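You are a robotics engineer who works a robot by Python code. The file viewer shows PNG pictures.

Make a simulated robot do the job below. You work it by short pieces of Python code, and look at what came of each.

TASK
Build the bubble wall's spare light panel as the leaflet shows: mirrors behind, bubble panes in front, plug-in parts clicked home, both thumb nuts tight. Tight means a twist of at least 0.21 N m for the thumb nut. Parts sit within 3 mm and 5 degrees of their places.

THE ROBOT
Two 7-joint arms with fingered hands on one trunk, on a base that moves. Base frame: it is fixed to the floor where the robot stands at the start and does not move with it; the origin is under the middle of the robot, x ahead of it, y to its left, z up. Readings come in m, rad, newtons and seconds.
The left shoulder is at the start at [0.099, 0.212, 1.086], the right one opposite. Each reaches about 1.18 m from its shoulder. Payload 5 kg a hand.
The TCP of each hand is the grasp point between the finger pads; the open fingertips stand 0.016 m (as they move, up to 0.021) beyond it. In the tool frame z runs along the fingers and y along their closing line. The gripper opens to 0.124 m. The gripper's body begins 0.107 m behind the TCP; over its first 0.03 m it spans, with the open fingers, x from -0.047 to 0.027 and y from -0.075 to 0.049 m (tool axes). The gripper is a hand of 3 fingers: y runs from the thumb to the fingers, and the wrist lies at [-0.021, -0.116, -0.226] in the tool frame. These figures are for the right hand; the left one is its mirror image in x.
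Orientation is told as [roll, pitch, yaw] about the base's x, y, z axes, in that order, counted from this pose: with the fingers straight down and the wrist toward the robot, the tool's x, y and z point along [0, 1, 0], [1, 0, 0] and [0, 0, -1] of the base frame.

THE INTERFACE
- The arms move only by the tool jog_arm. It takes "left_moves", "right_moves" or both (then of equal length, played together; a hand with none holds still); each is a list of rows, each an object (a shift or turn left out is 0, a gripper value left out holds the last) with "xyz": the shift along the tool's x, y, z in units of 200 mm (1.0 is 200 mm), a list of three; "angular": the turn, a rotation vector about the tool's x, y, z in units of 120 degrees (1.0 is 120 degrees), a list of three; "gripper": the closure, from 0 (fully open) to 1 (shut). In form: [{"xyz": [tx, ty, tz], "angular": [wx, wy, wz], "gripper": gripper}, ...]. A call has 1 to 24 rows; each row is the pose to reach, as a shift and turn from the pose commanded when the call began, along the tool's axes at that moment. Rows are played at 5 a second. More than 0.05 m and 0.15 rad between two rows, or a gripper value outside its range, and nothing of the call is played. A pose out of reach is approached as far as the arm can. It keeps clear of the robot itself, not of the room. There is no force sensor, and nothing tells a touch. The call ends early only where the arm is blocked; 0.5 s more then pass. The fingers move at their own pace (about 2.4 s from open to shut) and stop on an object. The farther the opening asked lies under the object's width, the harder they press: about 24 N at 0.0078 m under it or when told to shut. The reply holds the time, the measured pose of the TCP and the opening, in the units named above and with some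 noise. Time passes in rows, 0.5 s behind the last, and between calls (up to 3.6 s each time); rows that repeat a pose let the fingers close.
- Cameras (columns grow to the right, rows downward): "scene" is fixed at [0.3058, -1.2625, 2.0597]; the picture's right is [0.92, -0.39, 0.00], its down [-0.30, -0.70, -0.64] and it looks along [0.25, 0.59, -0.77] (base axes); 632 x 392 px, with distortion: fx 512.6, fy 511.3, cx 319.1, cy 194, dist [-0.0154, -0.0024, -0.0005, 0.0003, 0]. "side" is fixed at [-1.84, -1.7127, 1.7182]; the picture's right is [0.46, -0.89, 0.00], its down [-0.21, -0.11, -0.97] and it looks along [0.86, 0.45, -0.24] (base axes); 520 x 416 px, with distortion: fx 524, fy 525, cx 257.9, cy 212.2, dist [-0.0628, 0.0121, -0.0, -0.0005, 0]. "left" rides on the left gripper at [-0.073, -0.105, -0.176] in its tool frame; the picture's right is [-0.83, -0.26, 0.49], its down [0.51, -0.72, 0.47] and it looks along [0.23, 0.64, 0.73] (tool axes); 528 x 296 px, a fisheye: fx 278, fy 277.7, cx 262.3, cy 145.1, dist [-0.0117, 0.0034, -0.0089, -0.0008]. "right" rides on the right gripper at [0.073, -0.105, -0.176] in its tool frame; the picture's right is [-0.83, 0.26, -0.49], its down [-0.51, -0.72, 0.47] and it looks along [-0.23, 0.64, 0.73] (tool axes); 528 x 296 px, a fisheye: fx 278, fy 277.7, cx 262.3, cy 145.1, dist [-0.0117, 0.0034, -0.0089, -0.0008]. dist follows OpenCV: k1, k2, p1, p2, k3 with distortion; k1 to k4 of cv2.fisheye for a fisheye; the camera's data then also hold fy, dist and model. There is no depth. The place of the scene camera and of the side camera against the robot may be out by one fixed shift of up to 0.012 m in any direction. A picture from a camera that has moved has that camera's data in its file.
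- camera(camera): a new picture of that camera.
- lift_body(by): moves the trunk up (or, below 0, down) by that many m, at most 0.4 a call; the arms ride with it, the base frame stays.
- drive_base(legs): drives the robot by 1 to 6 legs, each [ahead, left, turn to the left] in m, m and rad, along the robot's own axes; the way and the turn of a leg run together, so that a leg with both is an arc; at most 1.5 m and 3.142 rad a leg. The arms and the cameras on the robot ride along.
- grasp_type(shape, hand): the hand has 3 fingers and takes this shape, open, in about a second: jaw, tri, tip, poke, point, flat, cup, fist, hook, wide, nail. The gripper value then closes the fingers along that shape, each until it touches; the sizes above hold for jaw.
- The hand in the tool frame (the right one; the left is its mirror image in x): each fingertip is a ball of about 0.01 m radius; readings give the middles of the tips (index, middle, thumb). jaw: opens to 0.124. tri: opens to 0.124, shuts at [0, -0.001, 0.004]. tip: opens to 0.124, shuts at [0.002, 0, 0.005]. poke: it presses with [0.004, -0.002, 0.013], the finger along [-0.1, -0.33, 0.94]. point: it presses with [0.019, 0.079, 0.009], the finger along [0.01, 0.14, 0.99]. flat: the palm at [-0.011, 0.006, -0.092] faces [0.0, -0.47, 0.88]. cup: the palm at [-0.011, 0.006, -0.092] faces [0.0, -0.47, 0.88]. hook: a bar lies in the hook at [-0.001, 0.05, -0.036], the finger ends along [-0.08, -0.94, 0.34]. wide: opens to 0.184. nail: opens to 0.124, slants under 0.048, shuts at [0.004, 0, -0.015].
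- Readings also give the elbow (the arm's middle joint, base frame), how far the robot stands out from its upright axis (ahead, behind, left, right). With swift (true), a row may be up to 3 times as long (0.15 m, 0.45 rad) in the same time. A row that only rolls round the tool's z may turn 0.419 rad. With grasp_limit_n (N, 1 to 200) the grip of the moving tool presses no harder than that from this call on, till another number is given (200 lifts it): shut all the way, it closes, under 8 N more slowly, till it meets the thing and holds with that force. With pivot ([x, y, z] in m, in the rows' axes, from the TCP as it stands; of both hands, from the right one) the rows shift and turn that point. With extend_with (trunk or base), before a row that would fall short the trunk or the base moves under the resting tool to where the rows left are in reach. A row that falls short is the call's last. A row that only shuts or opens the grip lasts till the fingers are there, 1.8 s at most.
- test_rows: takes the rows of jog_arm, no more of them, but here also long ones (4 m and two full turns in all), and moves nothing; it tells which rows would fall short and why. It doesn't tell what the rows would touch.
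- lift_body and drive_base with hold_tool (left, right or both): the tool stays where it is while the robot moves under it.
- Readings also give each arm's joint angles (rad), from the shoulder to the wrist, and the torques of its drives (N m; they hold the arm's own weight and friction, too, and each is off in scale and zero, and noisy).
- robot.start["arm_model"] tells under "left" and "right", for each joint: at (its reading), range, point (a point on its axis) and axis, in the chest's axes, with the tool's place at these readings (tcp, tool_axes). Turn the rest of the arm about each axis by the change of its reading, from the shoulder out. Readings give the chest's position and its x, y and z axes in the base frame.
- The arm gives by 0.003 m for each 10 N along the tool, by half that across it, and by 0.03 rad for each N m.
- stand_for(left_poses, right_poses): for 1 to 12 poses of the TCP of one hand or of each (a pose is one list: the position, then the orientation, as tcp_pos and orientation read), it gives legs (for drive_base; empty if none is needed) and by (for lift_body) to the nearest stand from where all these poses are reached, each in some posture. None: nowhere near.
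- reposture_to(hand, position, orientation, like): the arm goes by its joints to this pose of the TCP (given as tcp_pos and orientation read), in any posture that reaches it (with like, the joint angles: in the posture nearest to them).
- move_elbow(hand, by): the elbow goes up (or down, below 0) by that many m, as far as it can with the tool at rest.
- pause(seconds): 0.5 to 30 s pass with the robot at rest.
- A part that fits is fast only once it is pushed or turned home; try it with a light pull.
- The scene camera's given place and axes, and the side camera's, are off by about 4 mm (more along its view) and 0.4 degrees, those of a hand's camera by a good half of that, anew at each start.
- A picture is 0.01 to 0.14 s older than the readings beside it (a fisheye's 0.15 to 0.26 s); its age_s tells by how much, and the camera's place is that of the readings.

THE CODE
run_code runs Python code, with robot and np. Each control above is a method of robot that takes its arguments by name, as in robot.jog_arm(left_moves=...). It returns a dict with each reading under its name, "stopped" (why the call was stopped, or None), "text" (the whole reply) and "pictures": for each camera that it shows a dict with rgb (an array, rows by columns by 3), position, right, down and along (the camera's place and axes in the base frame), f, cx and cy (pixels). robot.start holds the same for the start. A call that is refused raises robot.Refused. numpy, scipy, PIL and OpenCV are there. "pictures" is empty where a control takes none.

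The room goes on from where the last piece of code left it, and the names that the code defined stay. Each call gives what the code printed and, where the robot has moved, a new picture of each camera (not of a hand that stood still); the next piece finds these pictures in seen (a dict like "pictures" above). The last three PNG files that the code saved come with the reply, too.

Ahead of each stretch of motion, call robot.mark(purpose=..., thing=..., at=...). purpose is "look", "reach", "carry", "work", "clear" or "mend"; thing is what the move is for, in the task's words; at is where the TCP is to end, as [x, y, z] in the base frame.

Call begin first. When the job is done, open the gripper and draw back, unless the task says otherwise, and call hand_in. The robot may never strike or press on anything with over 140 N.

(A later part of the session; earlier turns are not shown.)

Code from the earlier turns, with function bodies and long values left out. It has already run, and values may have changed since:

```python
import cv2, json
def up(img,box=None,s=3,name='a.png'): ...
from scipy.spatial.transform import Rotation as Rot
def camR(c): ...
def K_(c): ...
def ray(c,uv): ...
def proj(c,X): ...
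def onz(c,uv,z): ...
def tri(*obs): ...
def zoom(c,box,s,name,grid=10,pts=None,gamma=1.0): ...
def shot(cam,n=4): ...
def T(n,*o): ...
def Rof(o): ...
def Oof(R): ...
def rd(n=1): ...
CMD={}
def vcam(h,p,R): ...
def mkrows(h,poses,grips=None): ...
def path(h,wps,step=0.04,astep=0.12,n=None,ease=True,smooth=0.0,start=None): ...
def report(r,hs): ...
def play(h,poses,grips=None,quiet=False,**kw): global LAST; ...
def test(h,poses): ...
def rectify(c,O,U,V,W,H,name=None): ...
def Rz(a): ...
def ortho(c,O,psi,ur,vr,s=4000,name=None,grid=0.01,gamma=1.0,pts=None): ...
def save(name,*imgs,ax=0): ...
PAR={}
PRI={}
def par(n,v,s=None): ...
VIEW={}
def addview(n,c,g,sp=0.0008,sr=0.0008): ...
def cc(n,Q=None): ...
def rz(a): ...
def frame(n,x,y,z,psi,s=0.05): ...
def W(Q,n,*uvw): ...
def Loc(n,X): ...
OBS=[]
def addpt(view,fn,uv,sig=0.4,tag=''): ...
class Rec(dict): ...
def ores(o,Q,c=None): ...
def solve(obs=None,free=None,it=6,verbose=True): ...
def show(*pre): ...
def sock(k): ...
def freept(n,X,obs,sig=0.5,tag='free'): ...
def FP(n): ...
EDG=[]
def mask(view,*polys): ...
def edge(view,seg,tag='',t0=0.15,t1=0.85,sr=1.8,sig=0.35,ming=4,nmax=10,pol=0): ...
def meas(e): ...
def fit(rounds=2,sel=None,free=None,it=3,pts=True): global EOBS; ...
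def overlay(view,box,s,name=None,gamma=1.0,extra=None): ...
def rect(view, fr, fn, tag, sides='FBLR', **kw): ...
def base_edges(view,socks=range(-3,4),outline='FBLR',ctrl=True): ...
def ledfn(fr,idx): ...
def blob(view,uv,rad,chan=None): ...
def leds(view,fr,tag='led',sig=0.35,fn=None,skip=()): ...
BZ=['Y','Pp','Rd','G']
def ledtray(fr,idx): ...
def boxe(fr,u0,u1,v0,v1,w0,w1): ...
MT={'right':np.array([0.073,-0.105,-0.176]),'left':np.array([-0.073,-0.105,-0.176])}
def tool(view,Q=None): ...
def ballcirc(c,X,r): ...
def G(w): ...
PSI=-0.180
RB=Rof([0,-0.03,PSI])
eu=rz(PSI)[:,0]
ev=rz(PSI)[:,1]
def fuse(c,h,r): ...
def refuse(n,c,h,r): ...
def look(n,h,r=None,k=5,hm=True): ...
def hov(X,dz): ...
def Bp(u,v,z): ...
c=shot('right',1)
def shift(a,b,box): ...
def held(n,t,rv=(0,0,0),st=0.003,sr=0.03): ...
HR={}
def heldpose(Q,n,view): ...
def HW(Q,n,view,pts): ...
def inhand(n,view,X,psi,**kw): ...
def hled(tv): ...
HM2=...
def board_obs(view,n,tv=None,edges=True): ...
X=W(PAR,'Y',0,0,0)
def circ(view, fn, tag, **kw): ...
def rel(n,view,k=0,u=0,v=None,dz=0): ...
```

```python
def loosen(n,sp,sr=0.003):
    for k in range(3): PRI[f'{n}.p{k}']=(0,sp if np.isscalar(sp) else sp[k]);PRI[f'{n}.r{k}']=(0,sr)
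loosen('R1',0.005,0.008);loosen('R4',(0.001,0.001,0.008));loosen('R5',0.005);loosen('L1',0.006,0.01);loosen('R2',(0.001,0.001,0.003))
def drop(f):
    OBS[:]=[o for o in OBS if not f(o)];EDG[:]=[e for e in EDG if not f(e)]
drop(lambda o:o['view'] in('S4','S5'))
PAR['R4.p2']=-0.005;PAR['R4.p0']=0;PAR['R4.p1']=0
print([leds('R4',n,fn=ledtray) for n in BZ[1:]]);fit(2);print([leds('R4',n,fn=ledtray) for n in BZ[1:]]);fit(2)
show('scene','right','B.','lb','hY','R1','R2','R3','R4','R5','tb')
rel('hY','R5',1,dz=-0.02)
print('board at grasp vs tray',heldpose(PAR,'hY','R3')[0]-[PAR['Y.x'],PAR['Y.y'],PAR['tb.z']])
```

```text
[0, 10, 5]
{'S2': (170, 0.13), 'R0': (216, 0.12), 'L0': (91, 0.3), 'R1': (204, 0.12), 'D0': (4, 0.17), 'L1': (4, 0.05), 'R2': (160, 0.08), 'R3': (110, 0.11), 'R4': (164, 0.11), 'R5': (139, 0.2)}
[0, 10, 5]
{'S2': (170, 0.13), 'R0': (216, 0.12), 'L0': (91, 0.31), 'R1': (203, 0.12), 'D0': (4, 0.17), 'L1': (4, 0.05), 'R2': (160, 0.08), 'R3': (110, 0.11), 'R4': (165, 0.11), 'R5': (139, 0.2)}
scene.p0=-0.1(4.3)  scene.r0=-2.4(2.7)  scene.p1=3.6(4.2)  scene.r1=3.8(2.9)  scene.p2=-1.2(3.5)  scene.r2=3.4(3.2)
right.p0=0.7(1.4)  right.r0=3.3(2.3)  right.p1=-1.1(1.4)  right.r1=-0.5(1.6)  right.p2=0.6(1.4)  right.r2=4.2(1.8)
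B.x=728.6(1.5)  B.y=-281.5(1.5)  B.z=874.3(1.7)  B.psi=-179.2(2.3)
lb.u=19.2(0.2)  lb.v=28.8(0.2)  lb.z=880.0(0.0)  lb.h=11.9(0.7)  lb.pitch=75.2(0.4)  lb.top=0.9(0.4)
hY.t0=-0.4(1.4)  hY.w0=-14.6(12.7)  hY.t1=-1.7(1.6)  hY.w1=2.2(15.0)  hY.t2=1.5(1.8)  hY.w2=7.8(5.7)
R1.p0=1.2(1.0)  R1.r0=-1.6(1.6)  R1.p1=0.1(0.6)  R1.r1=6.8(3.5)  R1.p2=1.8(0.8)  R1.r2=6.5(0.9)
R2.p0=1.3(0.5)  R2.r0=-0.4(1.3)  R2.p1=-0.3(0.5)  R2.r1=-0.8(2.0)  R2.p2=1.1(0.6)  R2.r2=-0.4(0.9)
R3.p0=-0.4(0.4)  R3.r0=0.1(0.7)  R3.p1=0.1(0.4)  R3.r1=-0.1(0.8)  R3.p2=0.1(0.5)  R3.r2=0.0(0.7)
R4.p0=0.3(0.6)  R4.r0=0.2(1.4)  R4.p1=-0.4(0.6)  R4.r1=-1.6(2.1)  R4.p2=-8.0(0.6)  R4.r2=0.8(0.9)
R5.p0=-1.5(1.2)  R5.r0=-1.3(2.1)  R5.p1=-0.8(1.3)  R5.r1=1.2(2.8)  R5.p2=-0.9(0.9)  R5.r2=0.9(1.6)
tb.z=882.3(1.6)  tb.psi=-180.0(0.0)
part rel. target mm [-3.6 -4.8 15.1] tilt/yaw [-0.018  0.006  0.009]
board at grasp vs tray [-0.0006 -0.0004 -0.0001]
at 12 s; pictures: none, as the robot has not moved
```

```python
def line(h,p,R=None,fr=(0.6,0.93,1,1)):
    p0,R0_=CMD[h];R=R0_ if R is None else R;w=Rot.from_matrix(R0_.T@R).as_rotvec()
    return [(p0+(np.array(p)-p0)*f,R0_@Rot.from_rotvec(w*f).as_matrix()) for f in fr]
pt=PAR['b.pitch']
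RB2=rz(-0.004)@RB
r=play('right',line('right',Bp(0.0017,pt/2+0.0006,0.906),RB2))
look('R6','right');VIEW['R6']['mask'][:]=0;mask('R6',HM2,[(97,165),(118,0),(195,0),(143,140),(120,175)],[(372,245),(440,235),(440,296),(372,296)])
S6=shot('scene',6);addview('S6',S6,'scene')
base_edges('R6',[3,2,-2,-3],'BL',False);circ('R6',lambda Q:(W(Q,'B',Q['b.cu'],Q['b.kv'],0),Q['b.kr']),'sock',sr=2.5)
print(board_obs('R6','hY'))
def board_scene(view,n,tv):
    def sg(a,b): return lambda Q:HW(Q,n,tv,[(s*Q['lb.u'],j*Q['lb.v'],-Q['lb.top']-d*Q['lb.h']) for s,j,d in(a,b)])
    edge(view,sg((-1,1,0),(1,1,0)),'held',sr=1.2,sig=0.5,t0=0.3,t1=0.7);edge(view,sg((-1,-1,1),(1,-1,1)),'held',sr=1.2,sig=0.5)
board_scene('S6','hY','R6')
fit(2)
show('right','B.','hY','R6')
rel('hY','R6',1,dz=-0.02);print(tool('R6')[0]-CMD['right'][0])
save('a.png',overlay('R6',(40,110,400,296),3.8),overlay('S6',(295,140,340,180),10))
```

```text
right t 13.3 stop None pos [ 0.7369 -0.2436  0.9082] err mm [-0.5 -0.6  2.2] rot err [0.002 0.002 0.003] open 0.0309
   q [-0.122, 2.316, 0.644, 2.11, 1.154, -0.939, 1.545] tq [32.03, 8.3, 13.18, -5.22, -1.31, 0.49, -0.09]
5
{'S2': (170, 0.12), 'R0': (216, 0.13), 'L0': (91, 0.27), 'R1': (204, 0.13), 'D0': (4, 0.18), 'L1': (4, 0.05), 'R2': (160, 0.1), 'R3': (109, 0.12), 'R4': (165, 0.13), 'R5': (139, 0.18), 'R6': (127, 0.18), 'S6': (6, 0.18)}
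right.p0=0.9(1.4)  right.r0=4.9(1.9)  right.p1=-0.7(1.4)  right.r1=-1.4(1.4)  right.p2=1.0(1.3)  right.r2=2.7(1.3)
B.x=728.5(1.4)  B.y=-280.8(1.4)  B.z=873.8(1.5)  B.psi=-177.8(1.6)
hY.t0=-0.5(1.3)  hY.w0=-13.6(11.2)  hY.t1=-1.6(1.4)  hY.w1=2.4(10.4)  hY.t2=1.6(1.5)  hY.w2=10.3(4.6)
R6.p0=0.3(0.5)  R6.r0=-0.3(0.7)  R6.p1=-0.3(0.5)  R6.r1=-0.0(0.8)  R6.p2=-0.1(0.5)  R6.r2=0.4(0.7)
part rel. target mm [ 0.6 -1.3 12.1] tilt/yaw [-0.013  0.001  0.009]
[-0.     -0.0004  0.0016]
at 13 s; pictures: scene, right, side, a.png
```

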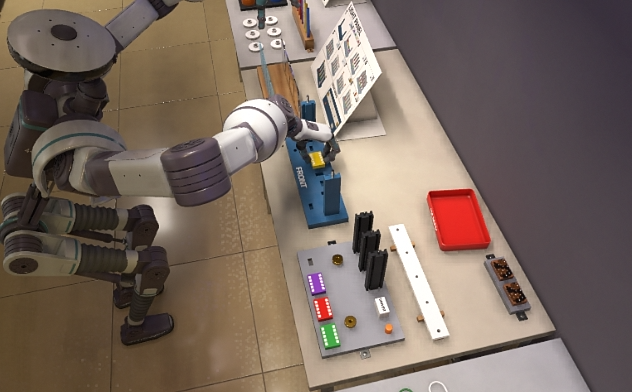

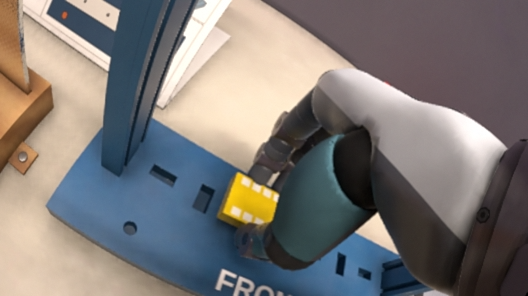

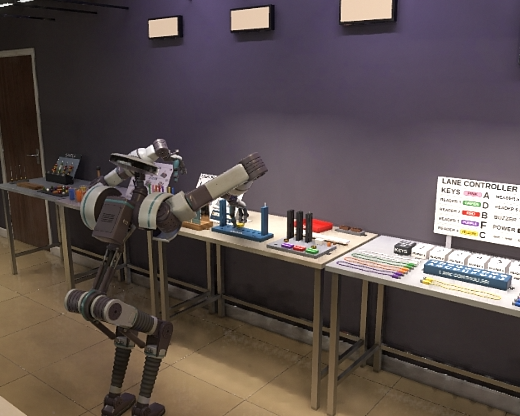

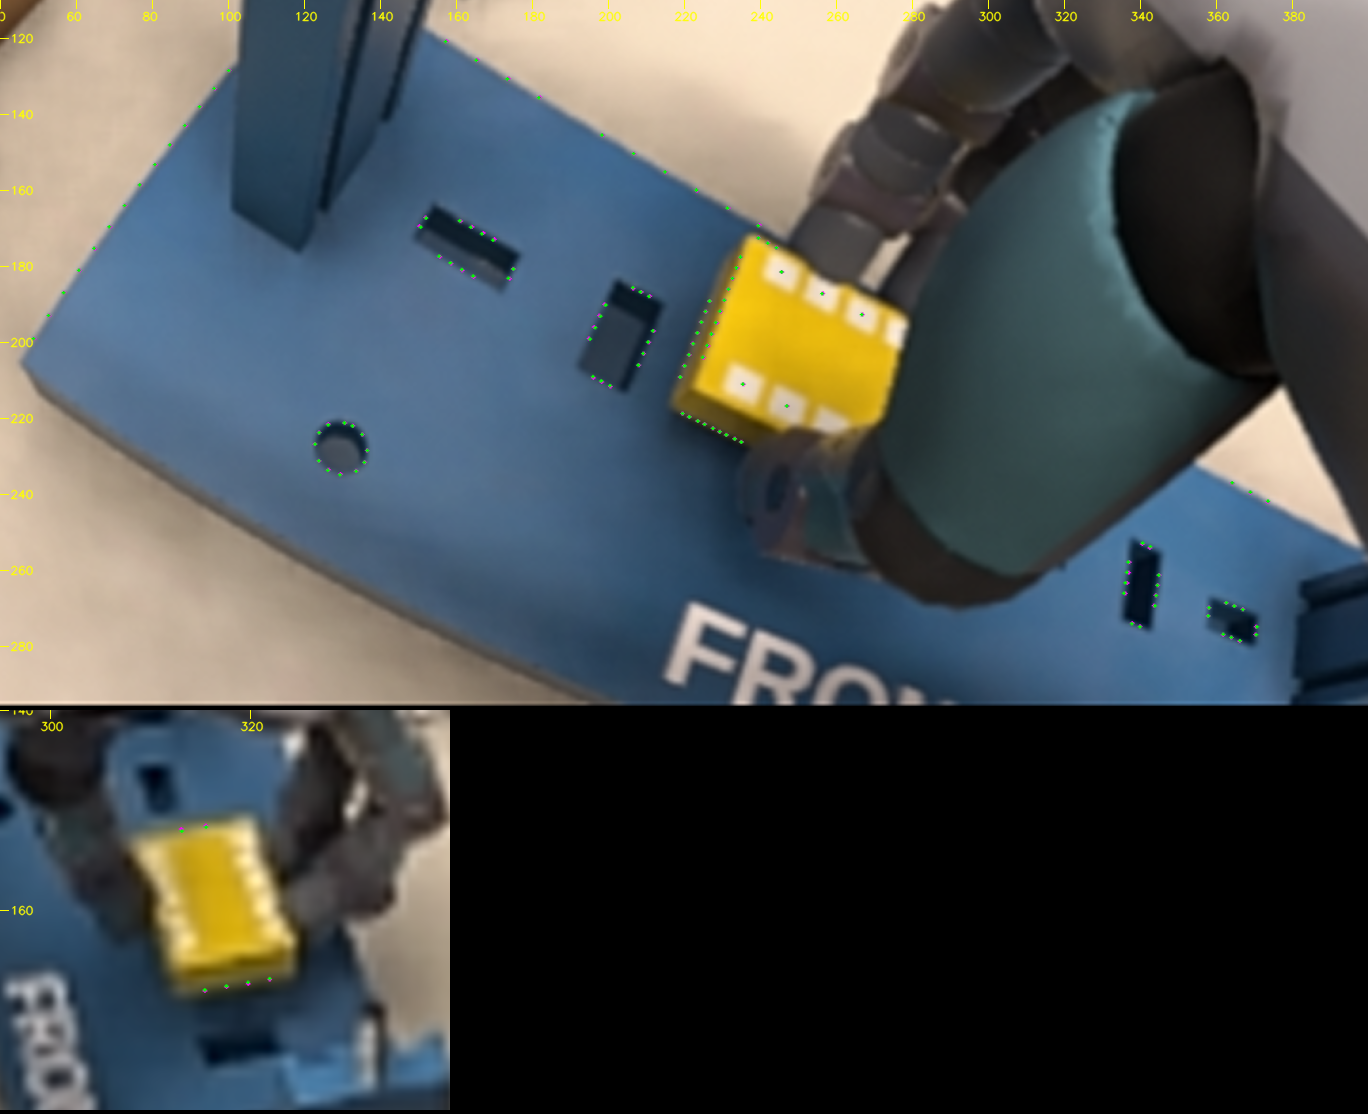

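```python
p0,Rc=CMD['right'];pc=p0-0.0006*eu+0.0012*ev;Rn=rz(-0.007)@Rc
r=play('right',[(hov(pc,d),Rn) for d in(-0.003,-0.007,-0.011,-0.013,-0.0135)])
def look_base(n,socks,hid=None,extra=(),outline='BL',knob=True,ctrl=False):
    look(n,'right',hm=False);mask(n,HM2,*extra)
    if hid:
        c=cc(n)
        for pts in hid: mask(n,cv2.convexHull(proj(c,pts).astype(np.float32)).reshape(-1,2))
    base_edges(n,socks,outline,ctrl)
    if knob: circ(n,lambda Q:(W(Q,'B',Q['b.cu'],Q['b.kv'],0),Q['b.kr']),'sock',sr=2.5)
def boxpts(fr,u0,u1,v0,v1,w0,w1): return W(PAR,fr,[(u,v,w) for u in(u0,u1) for v in(v0,v1) for w in np.linspace(w0,w1,5)])
def endposts(): return [boxpts('B',-0.025,0.025,0.148,0.172,0,0.165),boxpts('B',-0.025,0.025,-0.172,-0.148,0,0.165)]
look_base('R7',[3,2,-2,-3],endposts())
held('hY2',[PAR[f'hY.t{k}'] for k in range(3)],[PAR[f'hY.w{k}'] for k in range(3)],0.001,0.02);HR['hY2']=HR['hY']
print(board_obs('R7','hY2'))
def local(view,*names,rounds=2,views=()):
    vs=(view,)+tuple(views)
    fit(rounds,sel=lambda e:e['view'] in vs,free=lambda k:k.split('.')[0] in vs+names)
local('R7','hY2');show('hY','R7');rel('hY2','R7',1,dz=-0.013);print(tool('R7')[0]-CMD['right'][0])
save('a.png',overlay('R7',(100,130,330,280),5))
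```

```text
right t 14.4 stop None pos [ 0.7379 -0.2429  0.8931] err mm [ 0.9 -1.2  0.6] rot err [0.002 0.005 0.002] open 0.0309
   q [-0.147, 2.323, 0.641, 2.11, 1.124, -0.939, 1.58] tq [32.84, 7.51, 11.73, -7.87, -1.91, 0.26, -0.09]
5
{'R7': (123, 0.16)}
hY.t0=-0.5(1.3)  hY.w0=-13.6(11.2)  hY.t1=-1.6(1.4)  hY.w1=2.4(10.4)  hY.t2=1.6(1.5)  hY.w2=10.3(4.6)  hY2.t0=-0.6(0.2)  hY2.w0=-12.0(10.6)  hY2.t1=-1.6(0.4)  hY2.w1=1.6(11.0)  hY2.t2=1.5(0.6)  hY2.w2=11.1(6.3)
R7.p0=-0.2(0.2)  R7.r0=-0.2(0.7)  R7.p1=0.7(0.2)  R7.r1=-0.2(0.8)  R7.p2=1.7(0.2)  R7.r2=0.0(0.6)
part rel. target mm [0.5 0.4 6.8] tilt/yaw [-0.012  0.003  0.002]
[ 0.0007 -0.      0.0027]
at 14 s; pictures: scene, right, side, a.png
```

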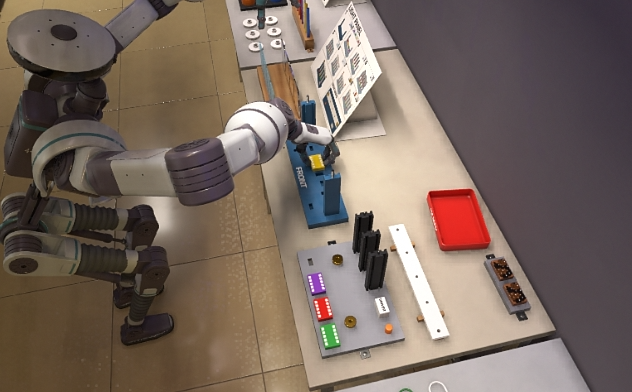

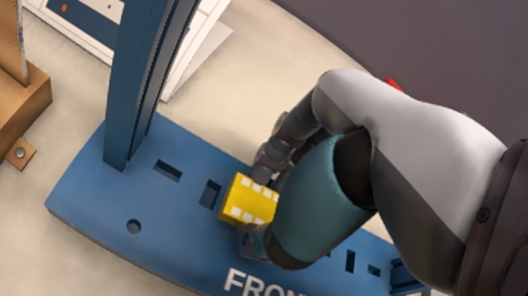

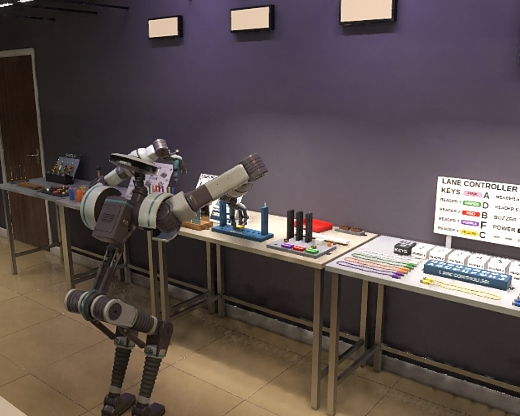

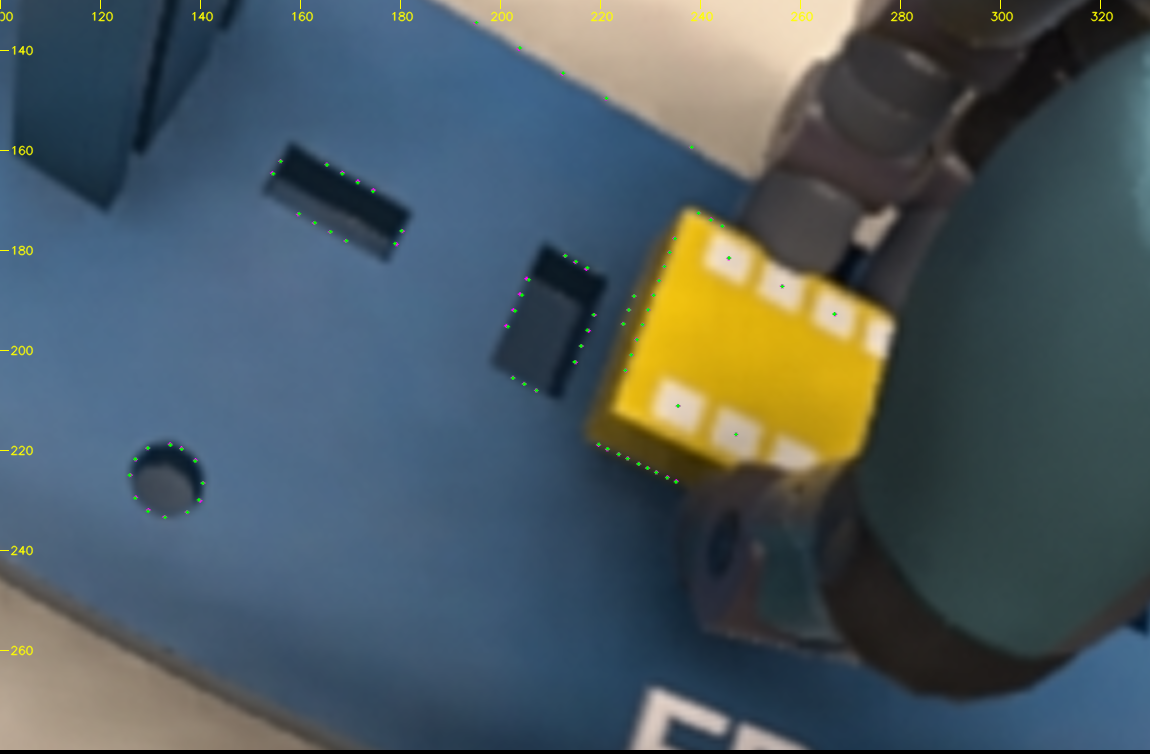

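```python
p0,Rc=CMD['right']
robot.mark(purpose='work',thing='yellow light board',at=[float(p0[0]),float(p0[1]),0.888])
r=play('right',[(hov(p0,d),Rc) for d in(-0.004,-0.008,-0.011,-0.012,-0.012)])
def reheld(new,old,st=0.0015,sr=0.02):
    held(new,[PAR[f'{old}.t{k}'] for k in range(3)],[PAR[f'{old}.w{k}'] for k in range(3)],st,sr);HR[new]=HR[old]
look_base('R8',[3,2,-2,-3],endposts());reheld('hY3','hY2')
print(board_obs('R8','hY3'))
local('R8','hY3');show('hY3','R8');rel('hY3','R8',1,dz=-0.013);print(tool('R8')[0]-CMD['right'][0],r['right_fingertips'])
save('a.png',overlay('R8',(100,130,330,280),5))
```

```text
right t 15.5 stop None pos [ 0.7375 -0.2412  0.8914] err mm [ 0.5  0.5 10.9] rot err [0.007 0.01  0.005] open 0.031
   q [-0.155, 2.325, 0.641, 2.105, 1.126, -0.932, 1.578] tq [21.32, 8.29, 7.09, -1.18, 0.52, 0.32, -0.55]
5
{'R8': (122, 0.17)}
hY3.t0=-1.1(0.2)  hY3.w0=-14.6(11.7)  hY3.t1=-1.2(0.4)  hY3.w1=5.9(11.4)  hY3.t2=1.4(0.8)  hY3.w2=22.5(6.4)
R8.p0=-0.1(0.2)  R8.r0=0.1(0.7)  R8.p1=-0.1(0.2)  R8.r1=0.1(0.8)  R8.p2=-0.1(0.2)  R8.r2=-0.1(0.6)
part rel. target mm [0.2 0.2 2.1] tilt/yaw [-0.011  0.012  0.015]
[0.0002 0.0003 0.0099] [[0.0075, 0.0242, 0.0051], [-0.0158, 0.0249, 0.0054], [-0.0001, -0.0283, 0.0033]]
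at 16 s; pictures: scene, right, side, a.png
```

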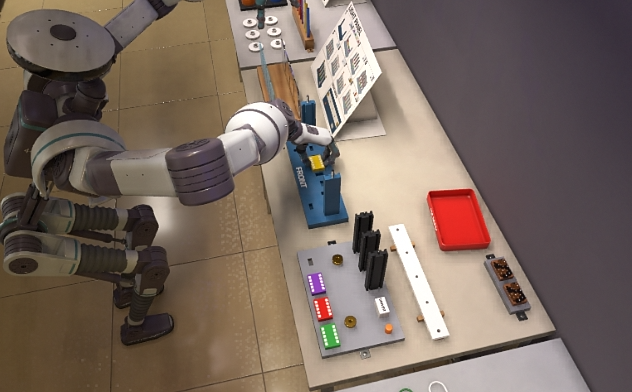

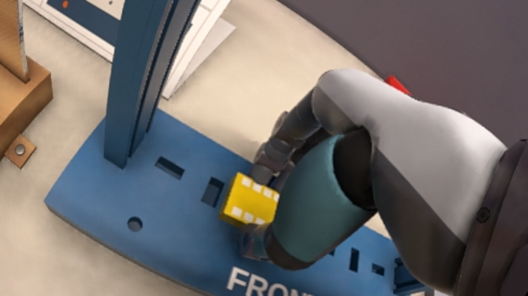

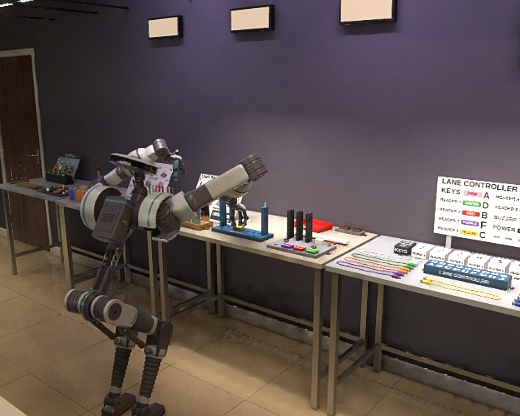

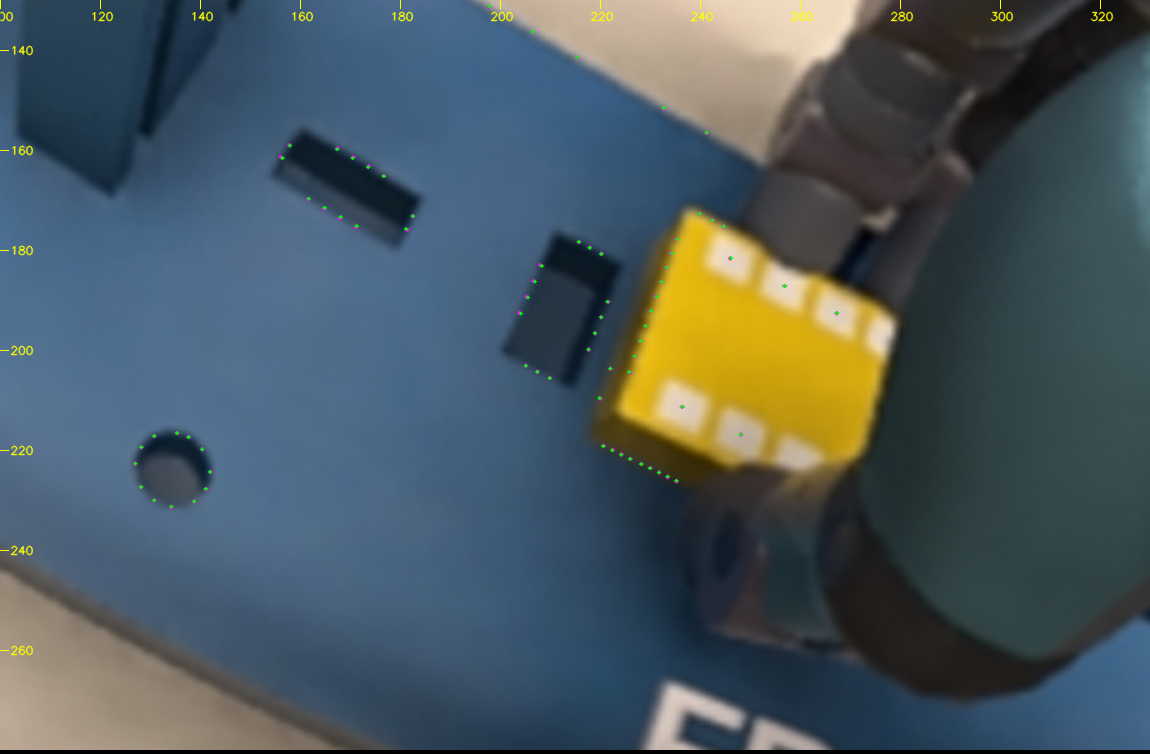

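```python
p0,Rc=CMD['right'];pz=p0.copy();pz[2]=0.8905
r=play('right',[(hov(pz,d),Rc) for d in(-0.003,0.001,0.004,0.006,0.006,0.006)],grasp_limit_n=4)
look_base('R9',[3,2,-2,-3],endposts());reheld('hY4','hY3',0.004)
zoom(VIEW['R9'],(100,130,330,280),5,'a.png');print(r['right_fingertips'])
local('R9');print(tool('R9')[0]-CMD['right'][0])
ex=boxe('B',-0.019,0.019,pt/2-0.029,pt/2+0.029,0,0.012)
save('a.png',overlay('R9',(180,140,300,260),6,extra=ex),overlay('R8',(180,140,300,260),6,extra=ex),ax=1)
```

```text
right t 16.8 stop None pos [ 0.7358 -0.2421  0.8945] err mm [-1.2 -0.4 -2. ] rot err [0.002 0.002 0.003] open 0.0327
   q [-0.141, 2.323, 0.641, 2.114, 1.126, -0.941, 1.58] tq [34.34, 7.84, 11.55, -4.41, -1.33, 0.15, -0.06]
[[0.0084, 0.0249, 0.0061], [-0.0154, 0.0258, 0.0047], [-0.001, -0.0288, 0.0038]]
{'R9': (88, 0.24)}
[-0.     -0.0002 -0.0005]
at 17 s; pictures: scene, right, side, a.png
```

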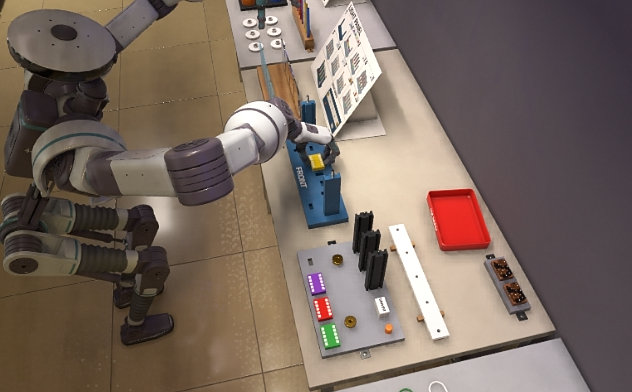

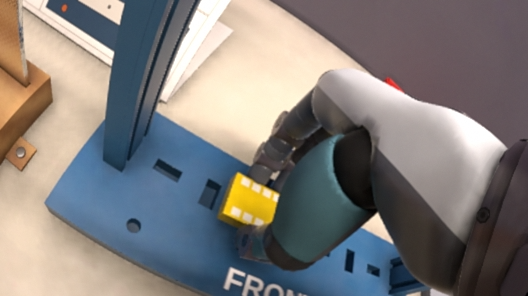

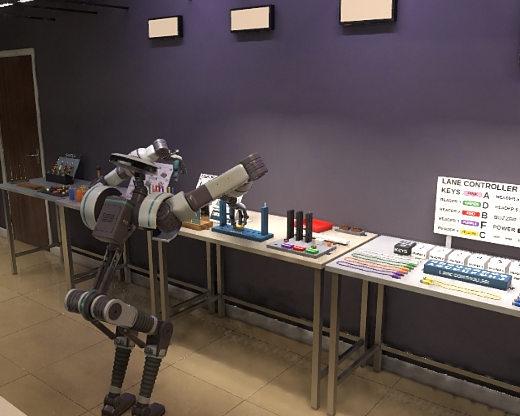

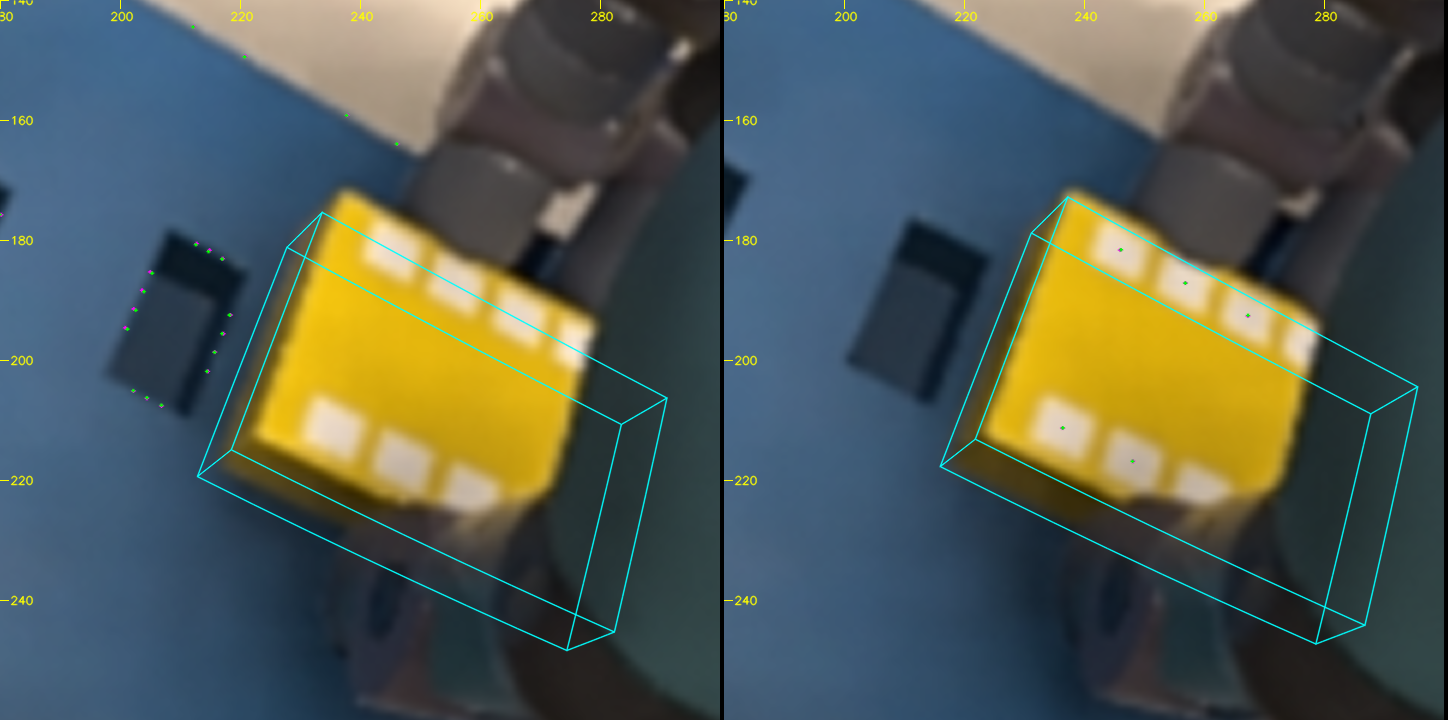

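```python
robot.mark(purpose='mend',thing='yellow light board',at=[float(pz[0]),float(pz[1]),0.888])
r=play('right',[(hov(pz,d),Rc) for d in(0.011,0.015,0.011,0.005,0.0,-0.006,-0.012,-0.017,-0.017,-0.017)],grasp_limit_n=200)
look_base('R10',[3,2,-2,-3],endposts());reheld('hY5','hY3',0.003)
print(board_obs('R10','hY5'))
local('R10','hY5');show('hY5','R10');rel('hY5','R10',1,dz=-0.013);print(tool('R10')[0],r['right_fingertips'])
save('a.png',overlay('R10',(180,140,300,260),6,extra=ex),overlay('R8',(180,140,300,260),6,extra=ex),ax=1)
```

```text
right t 18.9 stop None pos [ 0.7364 -0.2414  0.8905] err mm [-0.6  0.3 17. ] rot err [0.011 0.011 0.002] open 0.0317
   q [-0.157, 2.327, 0.639, 2.101, 1.131, -0.925, 1.576] tq [13.53, 8.23, 2.72, 3.5, 1.75, 0.6, -0.49]
5
{'R10': (125, 0.13)}
hY5.t0=-1.0(0.3)  hY5.w0=-14.6(11.2)  hY5.t1=-0.8(0.5)  hY5.w1=6.3(11.7)  hY5.t2=1.0(0.9)  hY5.w2=33.5(6.4)
R10.p0=-0.2(0.2)  R10.r0=-0.5(0.7)  R10.p1=-0.2(0.2)  R10.r1=0.1(0.8)  R10.p2=0.3(0.2)  R10.r2=0.5(0.6)
part rel. target mm [0.2 0.2 2.1] tilt/yaw [-0.007  0.016  0.024]
[ 0.7367 -0.2414  0.8899] [[0.0089, 0.0237, 0.0041], [-0.0148, 0.0258, 0.0042], [-0.0015, -0.0262, 0.0032]]
at 19 s; pictures: scene, right, left, side, a.png
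```

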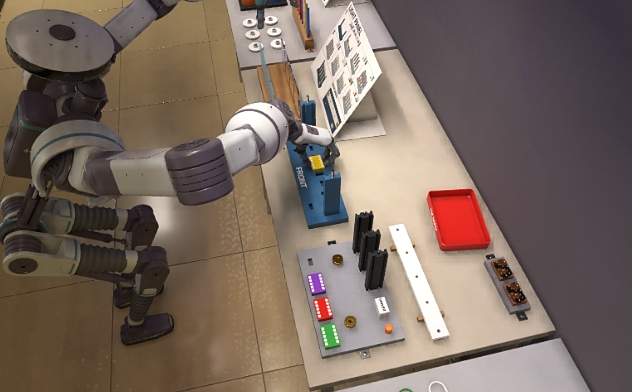

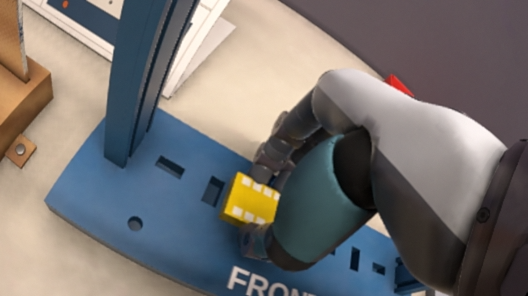

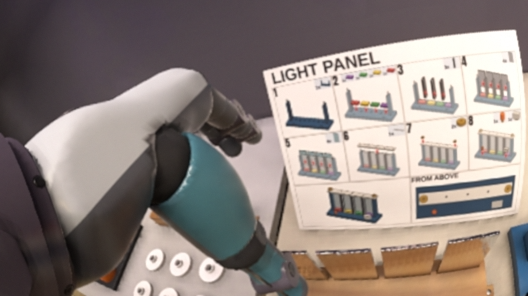

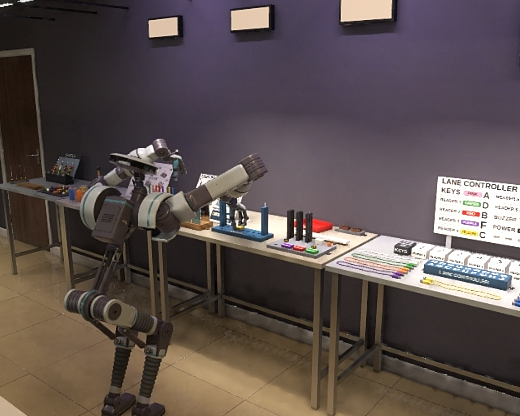

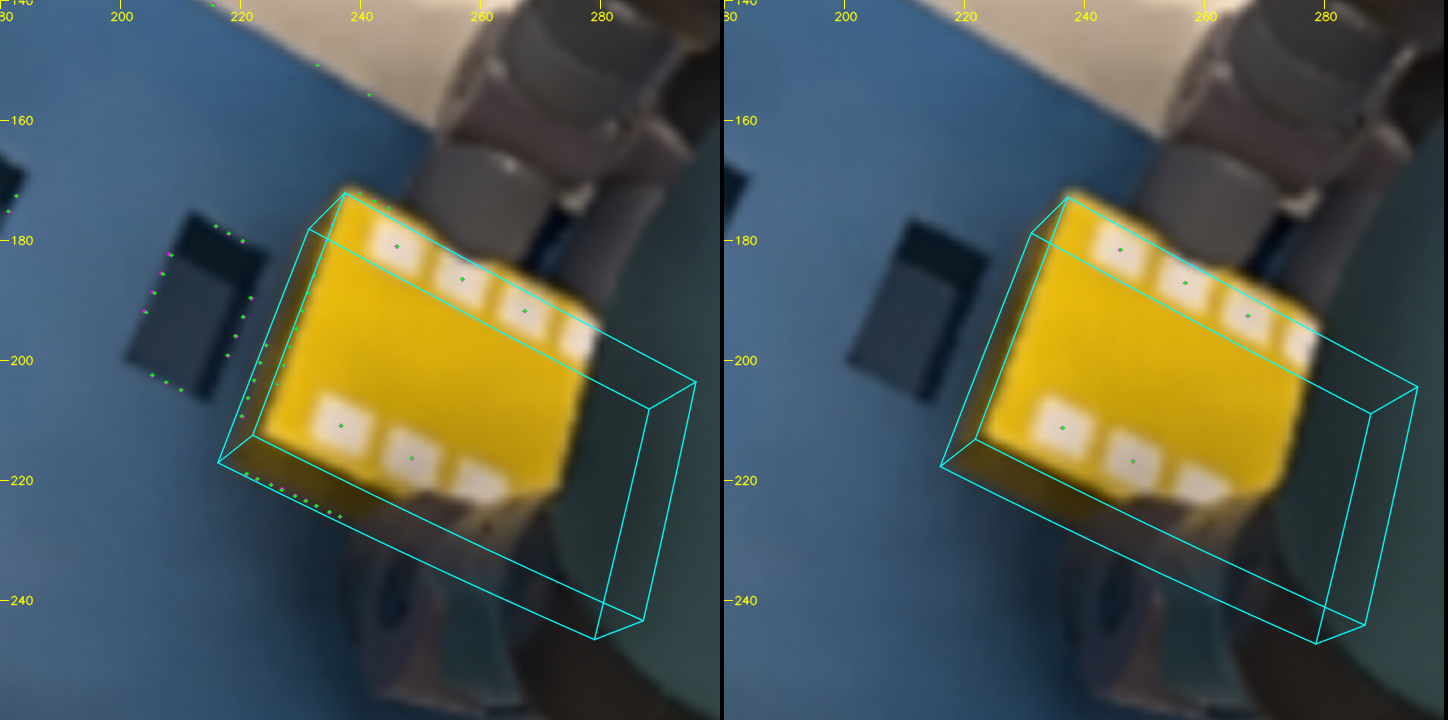

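```python
r=play('right',[(hov(pz,d),Rc) for d in(-0.006,0.001,0.002,0.008,0.015,0.017,0.017)],[1,G(0.044),G(0.046),G(0.046),G(0.046),G(0.046),G(0.046)])
look_base('R11',[3,2,-2,-3],endposts())
local('R11')
def board_world(view,fr,edges=True):
    k=leds(view,fr,sig=0.3,skip=[(-1,0)])
    def sg(a,b): return lambda Q:W(Q,fr,[(s*Q['lb.u'],j*Q['lb.v'],-Q['lb.top']-d*Q['lb.h']) for s,j,d in(a,b)])
    if edges:
        edge(view,sg((-1,1,0),(1,1,0)),'bw',sr=1.5);edge(view,sg((-1,1,1),(-1,-1,1)),'bw',t0=0.04,t1=0.3);edge(view,sg((1,1,0),(1,-1,0)),'bw',t0=0.02,t1=0.13)
    return k
def seatcheck(view,fr,k,s=0.0004):
    X=W(PAR,'B',0,k*PAR['b.pitch']/2,0.0135);frame(fr,*X,PAR['B.psi'],s);PRI[fr+'.z']=(X[2],0.005)
    n=board_world(view,fr);local(view,fr);n=board_world(view,fr,False);local(view,fr)
    print(fr,n,'rel seat mm',np.round((Loc('B',W(PAR,fr,0,0,0))-[0,k*PAR['b.pitch']/2,0.013])*1e3,1),'yaw',round(PAR[fr+'.psi']-PAR['B.psi'],3))
seatcheck('R11','y11',1)
save('a.png',overlay('R11',(180,140,300,260),6,extra=ex))
```

```text
right t 20.4 stop None pos [ 0.7356 -0.2428  0.9068] err mm [-1.4 -1.1 -0.7] rot err [0.002 0.002 0.004] open 0.046
   q [-0.119, 2.321, 0.641, 2.114, 1.154, -0.944, 1.559] tq [32.12, 8.47, 13.75, -6.37, -1.4, 0.37, -0.27]
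{'R11': (86, 0.15)}
{'R11': (119, 0.14)}
{'R11': (119, 0.14)}
y11 6 rel seat mm [0.2 0.1 2.2] yaw 0.021
at 20 s; pictures: scene, right, side, a.png
```

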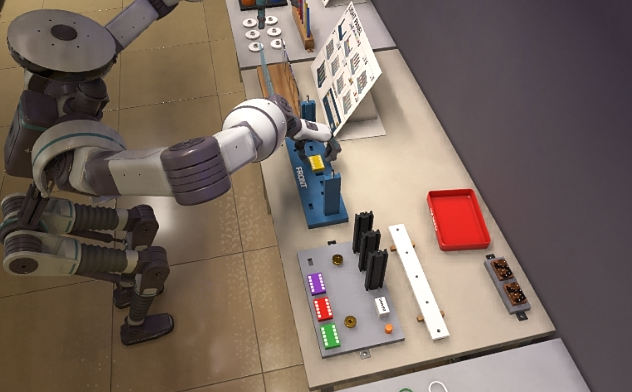

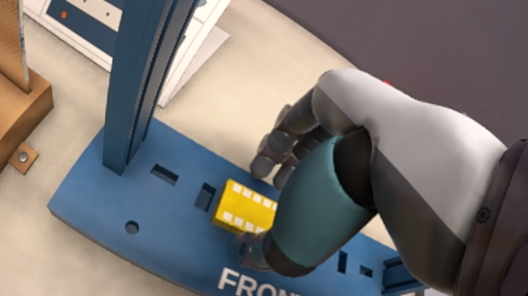

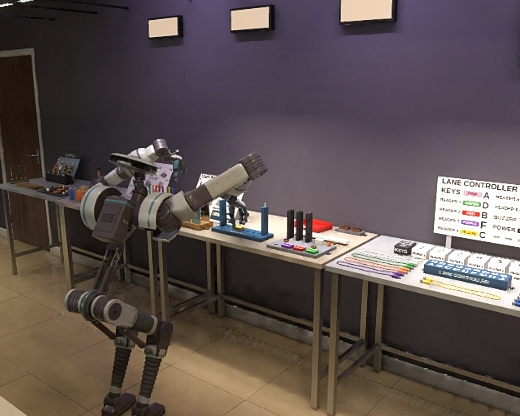

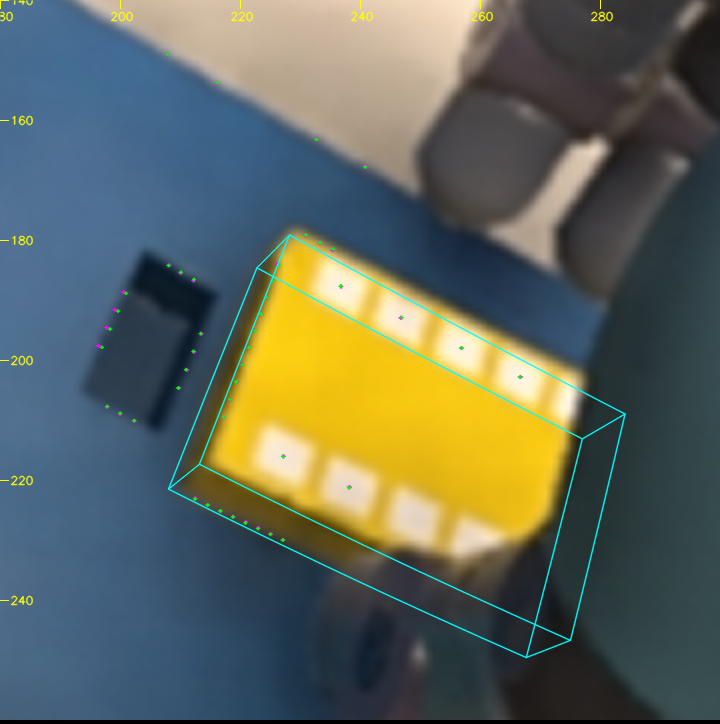

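```python
pc=Bp(0.0003,pt/2+0.002,0.9095)
robot.mark(purpose='work',thing='yellow light board',at=[float(pc[0]),float(pc[1]),0.901])
r=play('right',[(hov(pc,d),Rc) for d in(0,0,-0.004,-0.009,-0.014,-0.019,-0.021,-0.021,-0.021)],[G(0.046),1]+[1]*7,grasp_limit_n=10)
look_base('R12',[3,2,-2,-3],endposts());local('R12');print(tool('R12')[0],r['right_fingertips'])
save('a.png',overlay('R12',(180,140,300,260),6,extra=ex))
```

```text
right t 23.7 stop None pos [ 0.7356 -0.2403  0.904 ] err mm [-0.4  0.3 15.5] rot err [ 0.007 -0.001  0.005] open 0.0
   q [-0.134, 2.325, 0.642, 2.11, 1.14, -0.935, 1.573] tq [11.76, 8.73, 1.45, 0.54, 1.53, 0.41, -0.63]
{'R12': (88, 0.2)}
[ 0.7354 -0.2396  0.9039] [[0.0094, 0.0073, 0.0066], [-0.015, 0.0057, 0.0042], [-0.0011, -0.0052, 0.0021]]
at 24 s; pictures: scene, right, left, side, a.png
```

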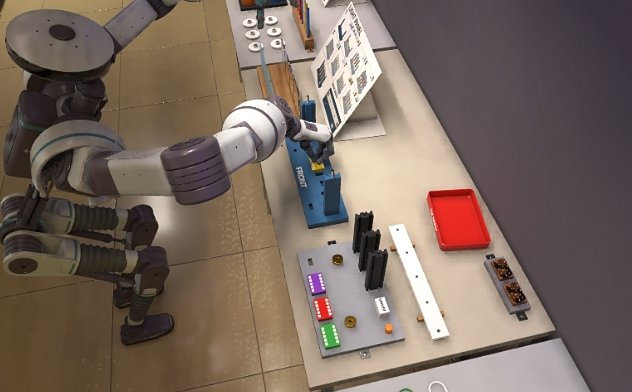

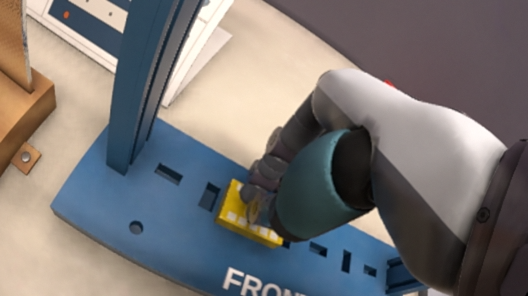

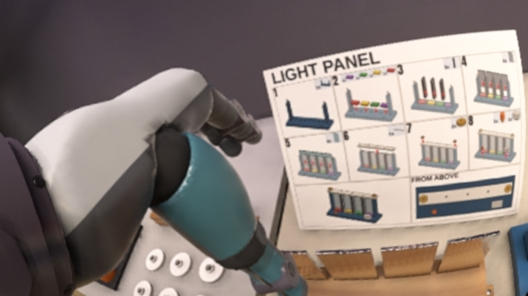

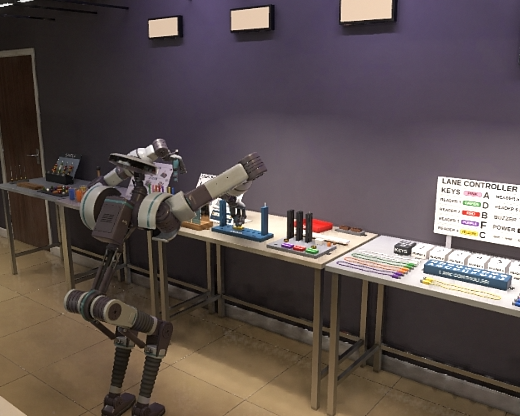

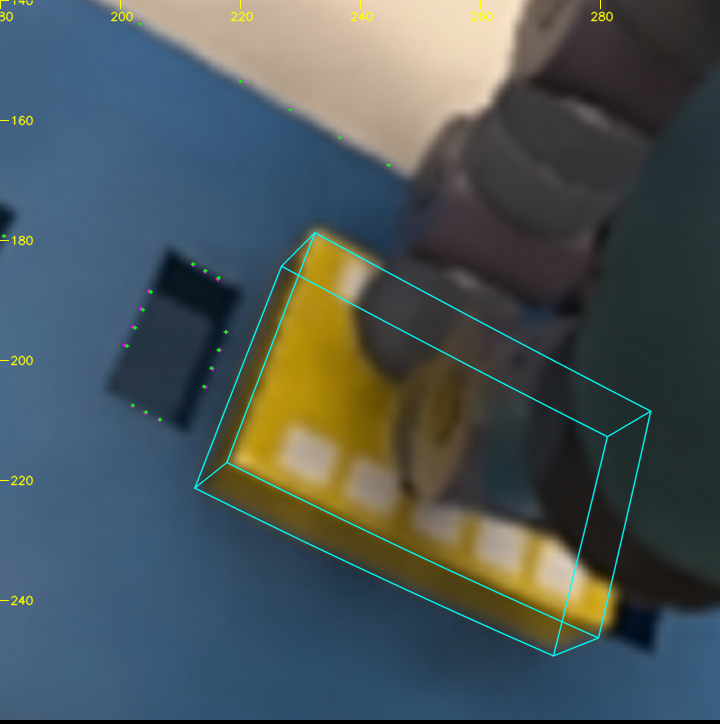

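```python
r=play('right',[(hov(pc,d),Rc) for d in(-0.012,-0.004,0,0,0)],[1,1,G(0.02),G(0.046),G(0.046)])
look_base('R13',[3,2,-2,-3],endposts());local('R13')
S13=shot('scene',10);addview('S13',S13,'scene')
seatcheck('R13','y13',1,0.002)
def board_scene_w(view,fr):
    def sg(a,b): return lambda Q:W(Q,fr,[(s*Q['lb.u'],j*Q['lb.v'],-Q['lb.top']-d*Q['lb.h']) for s,j,d in(a,b)])
    edge(view,sg((-1,1,0),(1,1,0)),'bw',sr=1.2,sig=0.3,t0=0.3,t1=0.7);edge(view,sg((-1,-1,1),(1,-1,1)),'bw',sr=1.2,sig=0.3)
board_scene_w('S13','y13');local('R13','y13',views=('S13',))
print((Loc('B',W(PAR,'y13',0,0,0))-[0,pt/2,0.013])*1e3,PAR['y13.psi']-PAR['B.psi']);show('y13')
save('a.png',overlay('R13',(180,140,300,260),6,extra=ex),overlay('S13',(300,145,335,180),20,extra=ex),ax=1)
```

```text
right t 25.8 stop None pos [ 0.7357 -0.2406  0.9096] err mm [-0.3  0.   0.1] rot err [0.001 0.002 0.003] open 0.047
   q [-0.115, 2.323, 0.641, 2.114, 1.157, -0.944, 1.56] tq [32.25, 8.93, 12.82, -6.55, -1.39, 0.38, -0.21]
{'R13': (87, 0.18)}
{'R13': (120, 0.13)}
{'R13': (120, 0.13)}
y13 6 rel seat mm [0.3 0.  0.8] yaw 0.014
{'R13': (120, 0.12), 'S13': (3, 0.22)}
[0.1486 0.2142 1.0865] 0.014282047612315246
y13.x=735.5(0.3)  y13.y=-242.3(0.2)  y13.z=887.9(0.5)  y13.psi=-163.6(5.5)
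at 26 s; pictures: scene, right, left, side, a.png
```

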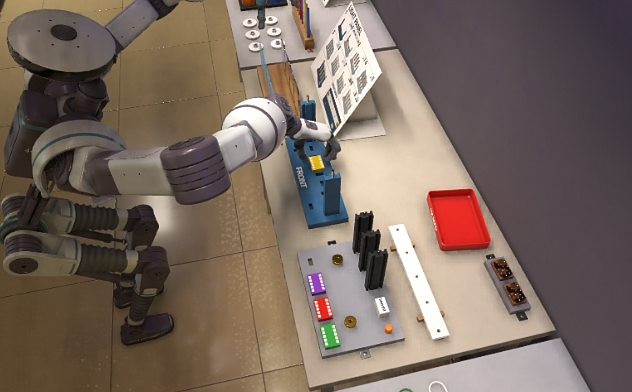

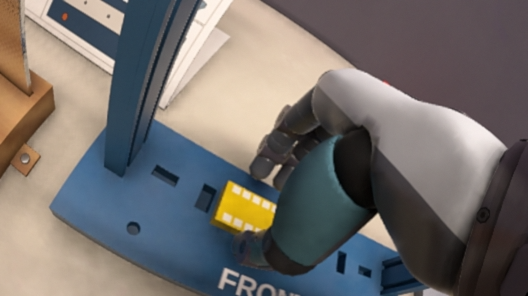

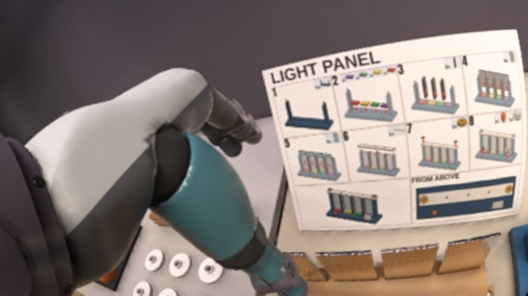

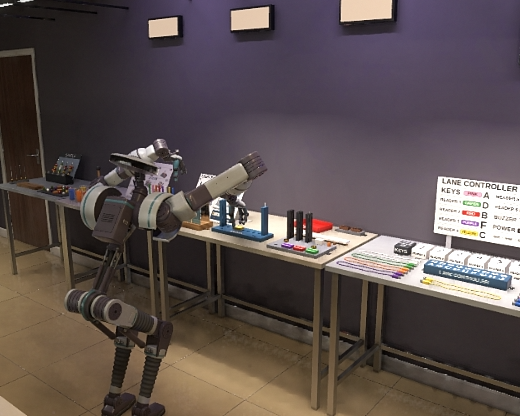

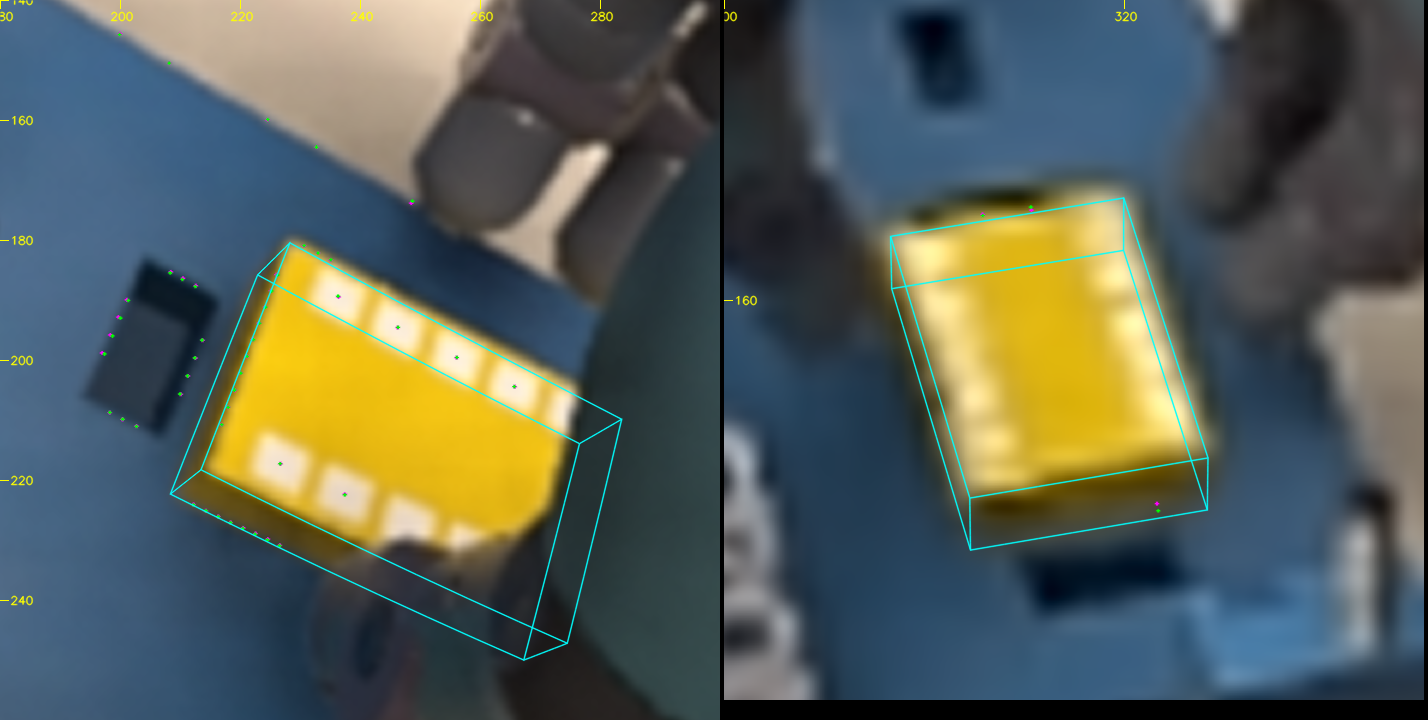

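```python
pg=Bp(0.0017,pt/2+0.001,0.8905)
robot.mark(purpose='work',thing='yellow light board',at=[float(pg[0]),float(pg[1]),0.897])
r=play('right',[(hov(pg,d),Rc) for d in(0.009,0.002,0,0,0.002,0.004,0.006,0.006,0.006)],[G(0.046),G(0.046),G(0.044),1,1,1,1,1,1],grasp_limit_n=4)
look_base('R14',[3,2,-2,-3],endposts());local('R14');print(tool('R14')[0],r['right_fingertips'])
seatcheck('R14','y14',1,0.0004)
save('a.png',overlay('R14',(180,140,300,260),6,extra=ex))
```

```text
right t 28.4 stop None pos [ 0.7362 -0.2422  0.8967] err mm [-1.  -0.4  0.2] rot err [0.001 0.001 0.005] open 0.0329
   q [-0.138, 2.325, 0.635, 2.114, 1.127, -0.937, 1.58] tq [33.45, 6.98, 12.64, -6.71, -1.15, 0.41, -0.23]
{'R14': (88, 0.19)}
[ 0.7369 -0.2424  0.8964] [[0.0083, 0.0244, 0.0051], [-0.0151, 0.0253, 0.0047], [0.0007, -0.0279, 0.0031]]
{'R14': (122, 0.17)}
{'R14': (122, 0.17)}
y14 6 rel seat mm [0.1 0.1 0.8] yaw 0.012
at 28 s; pictures: scene, right, side, a.png
```

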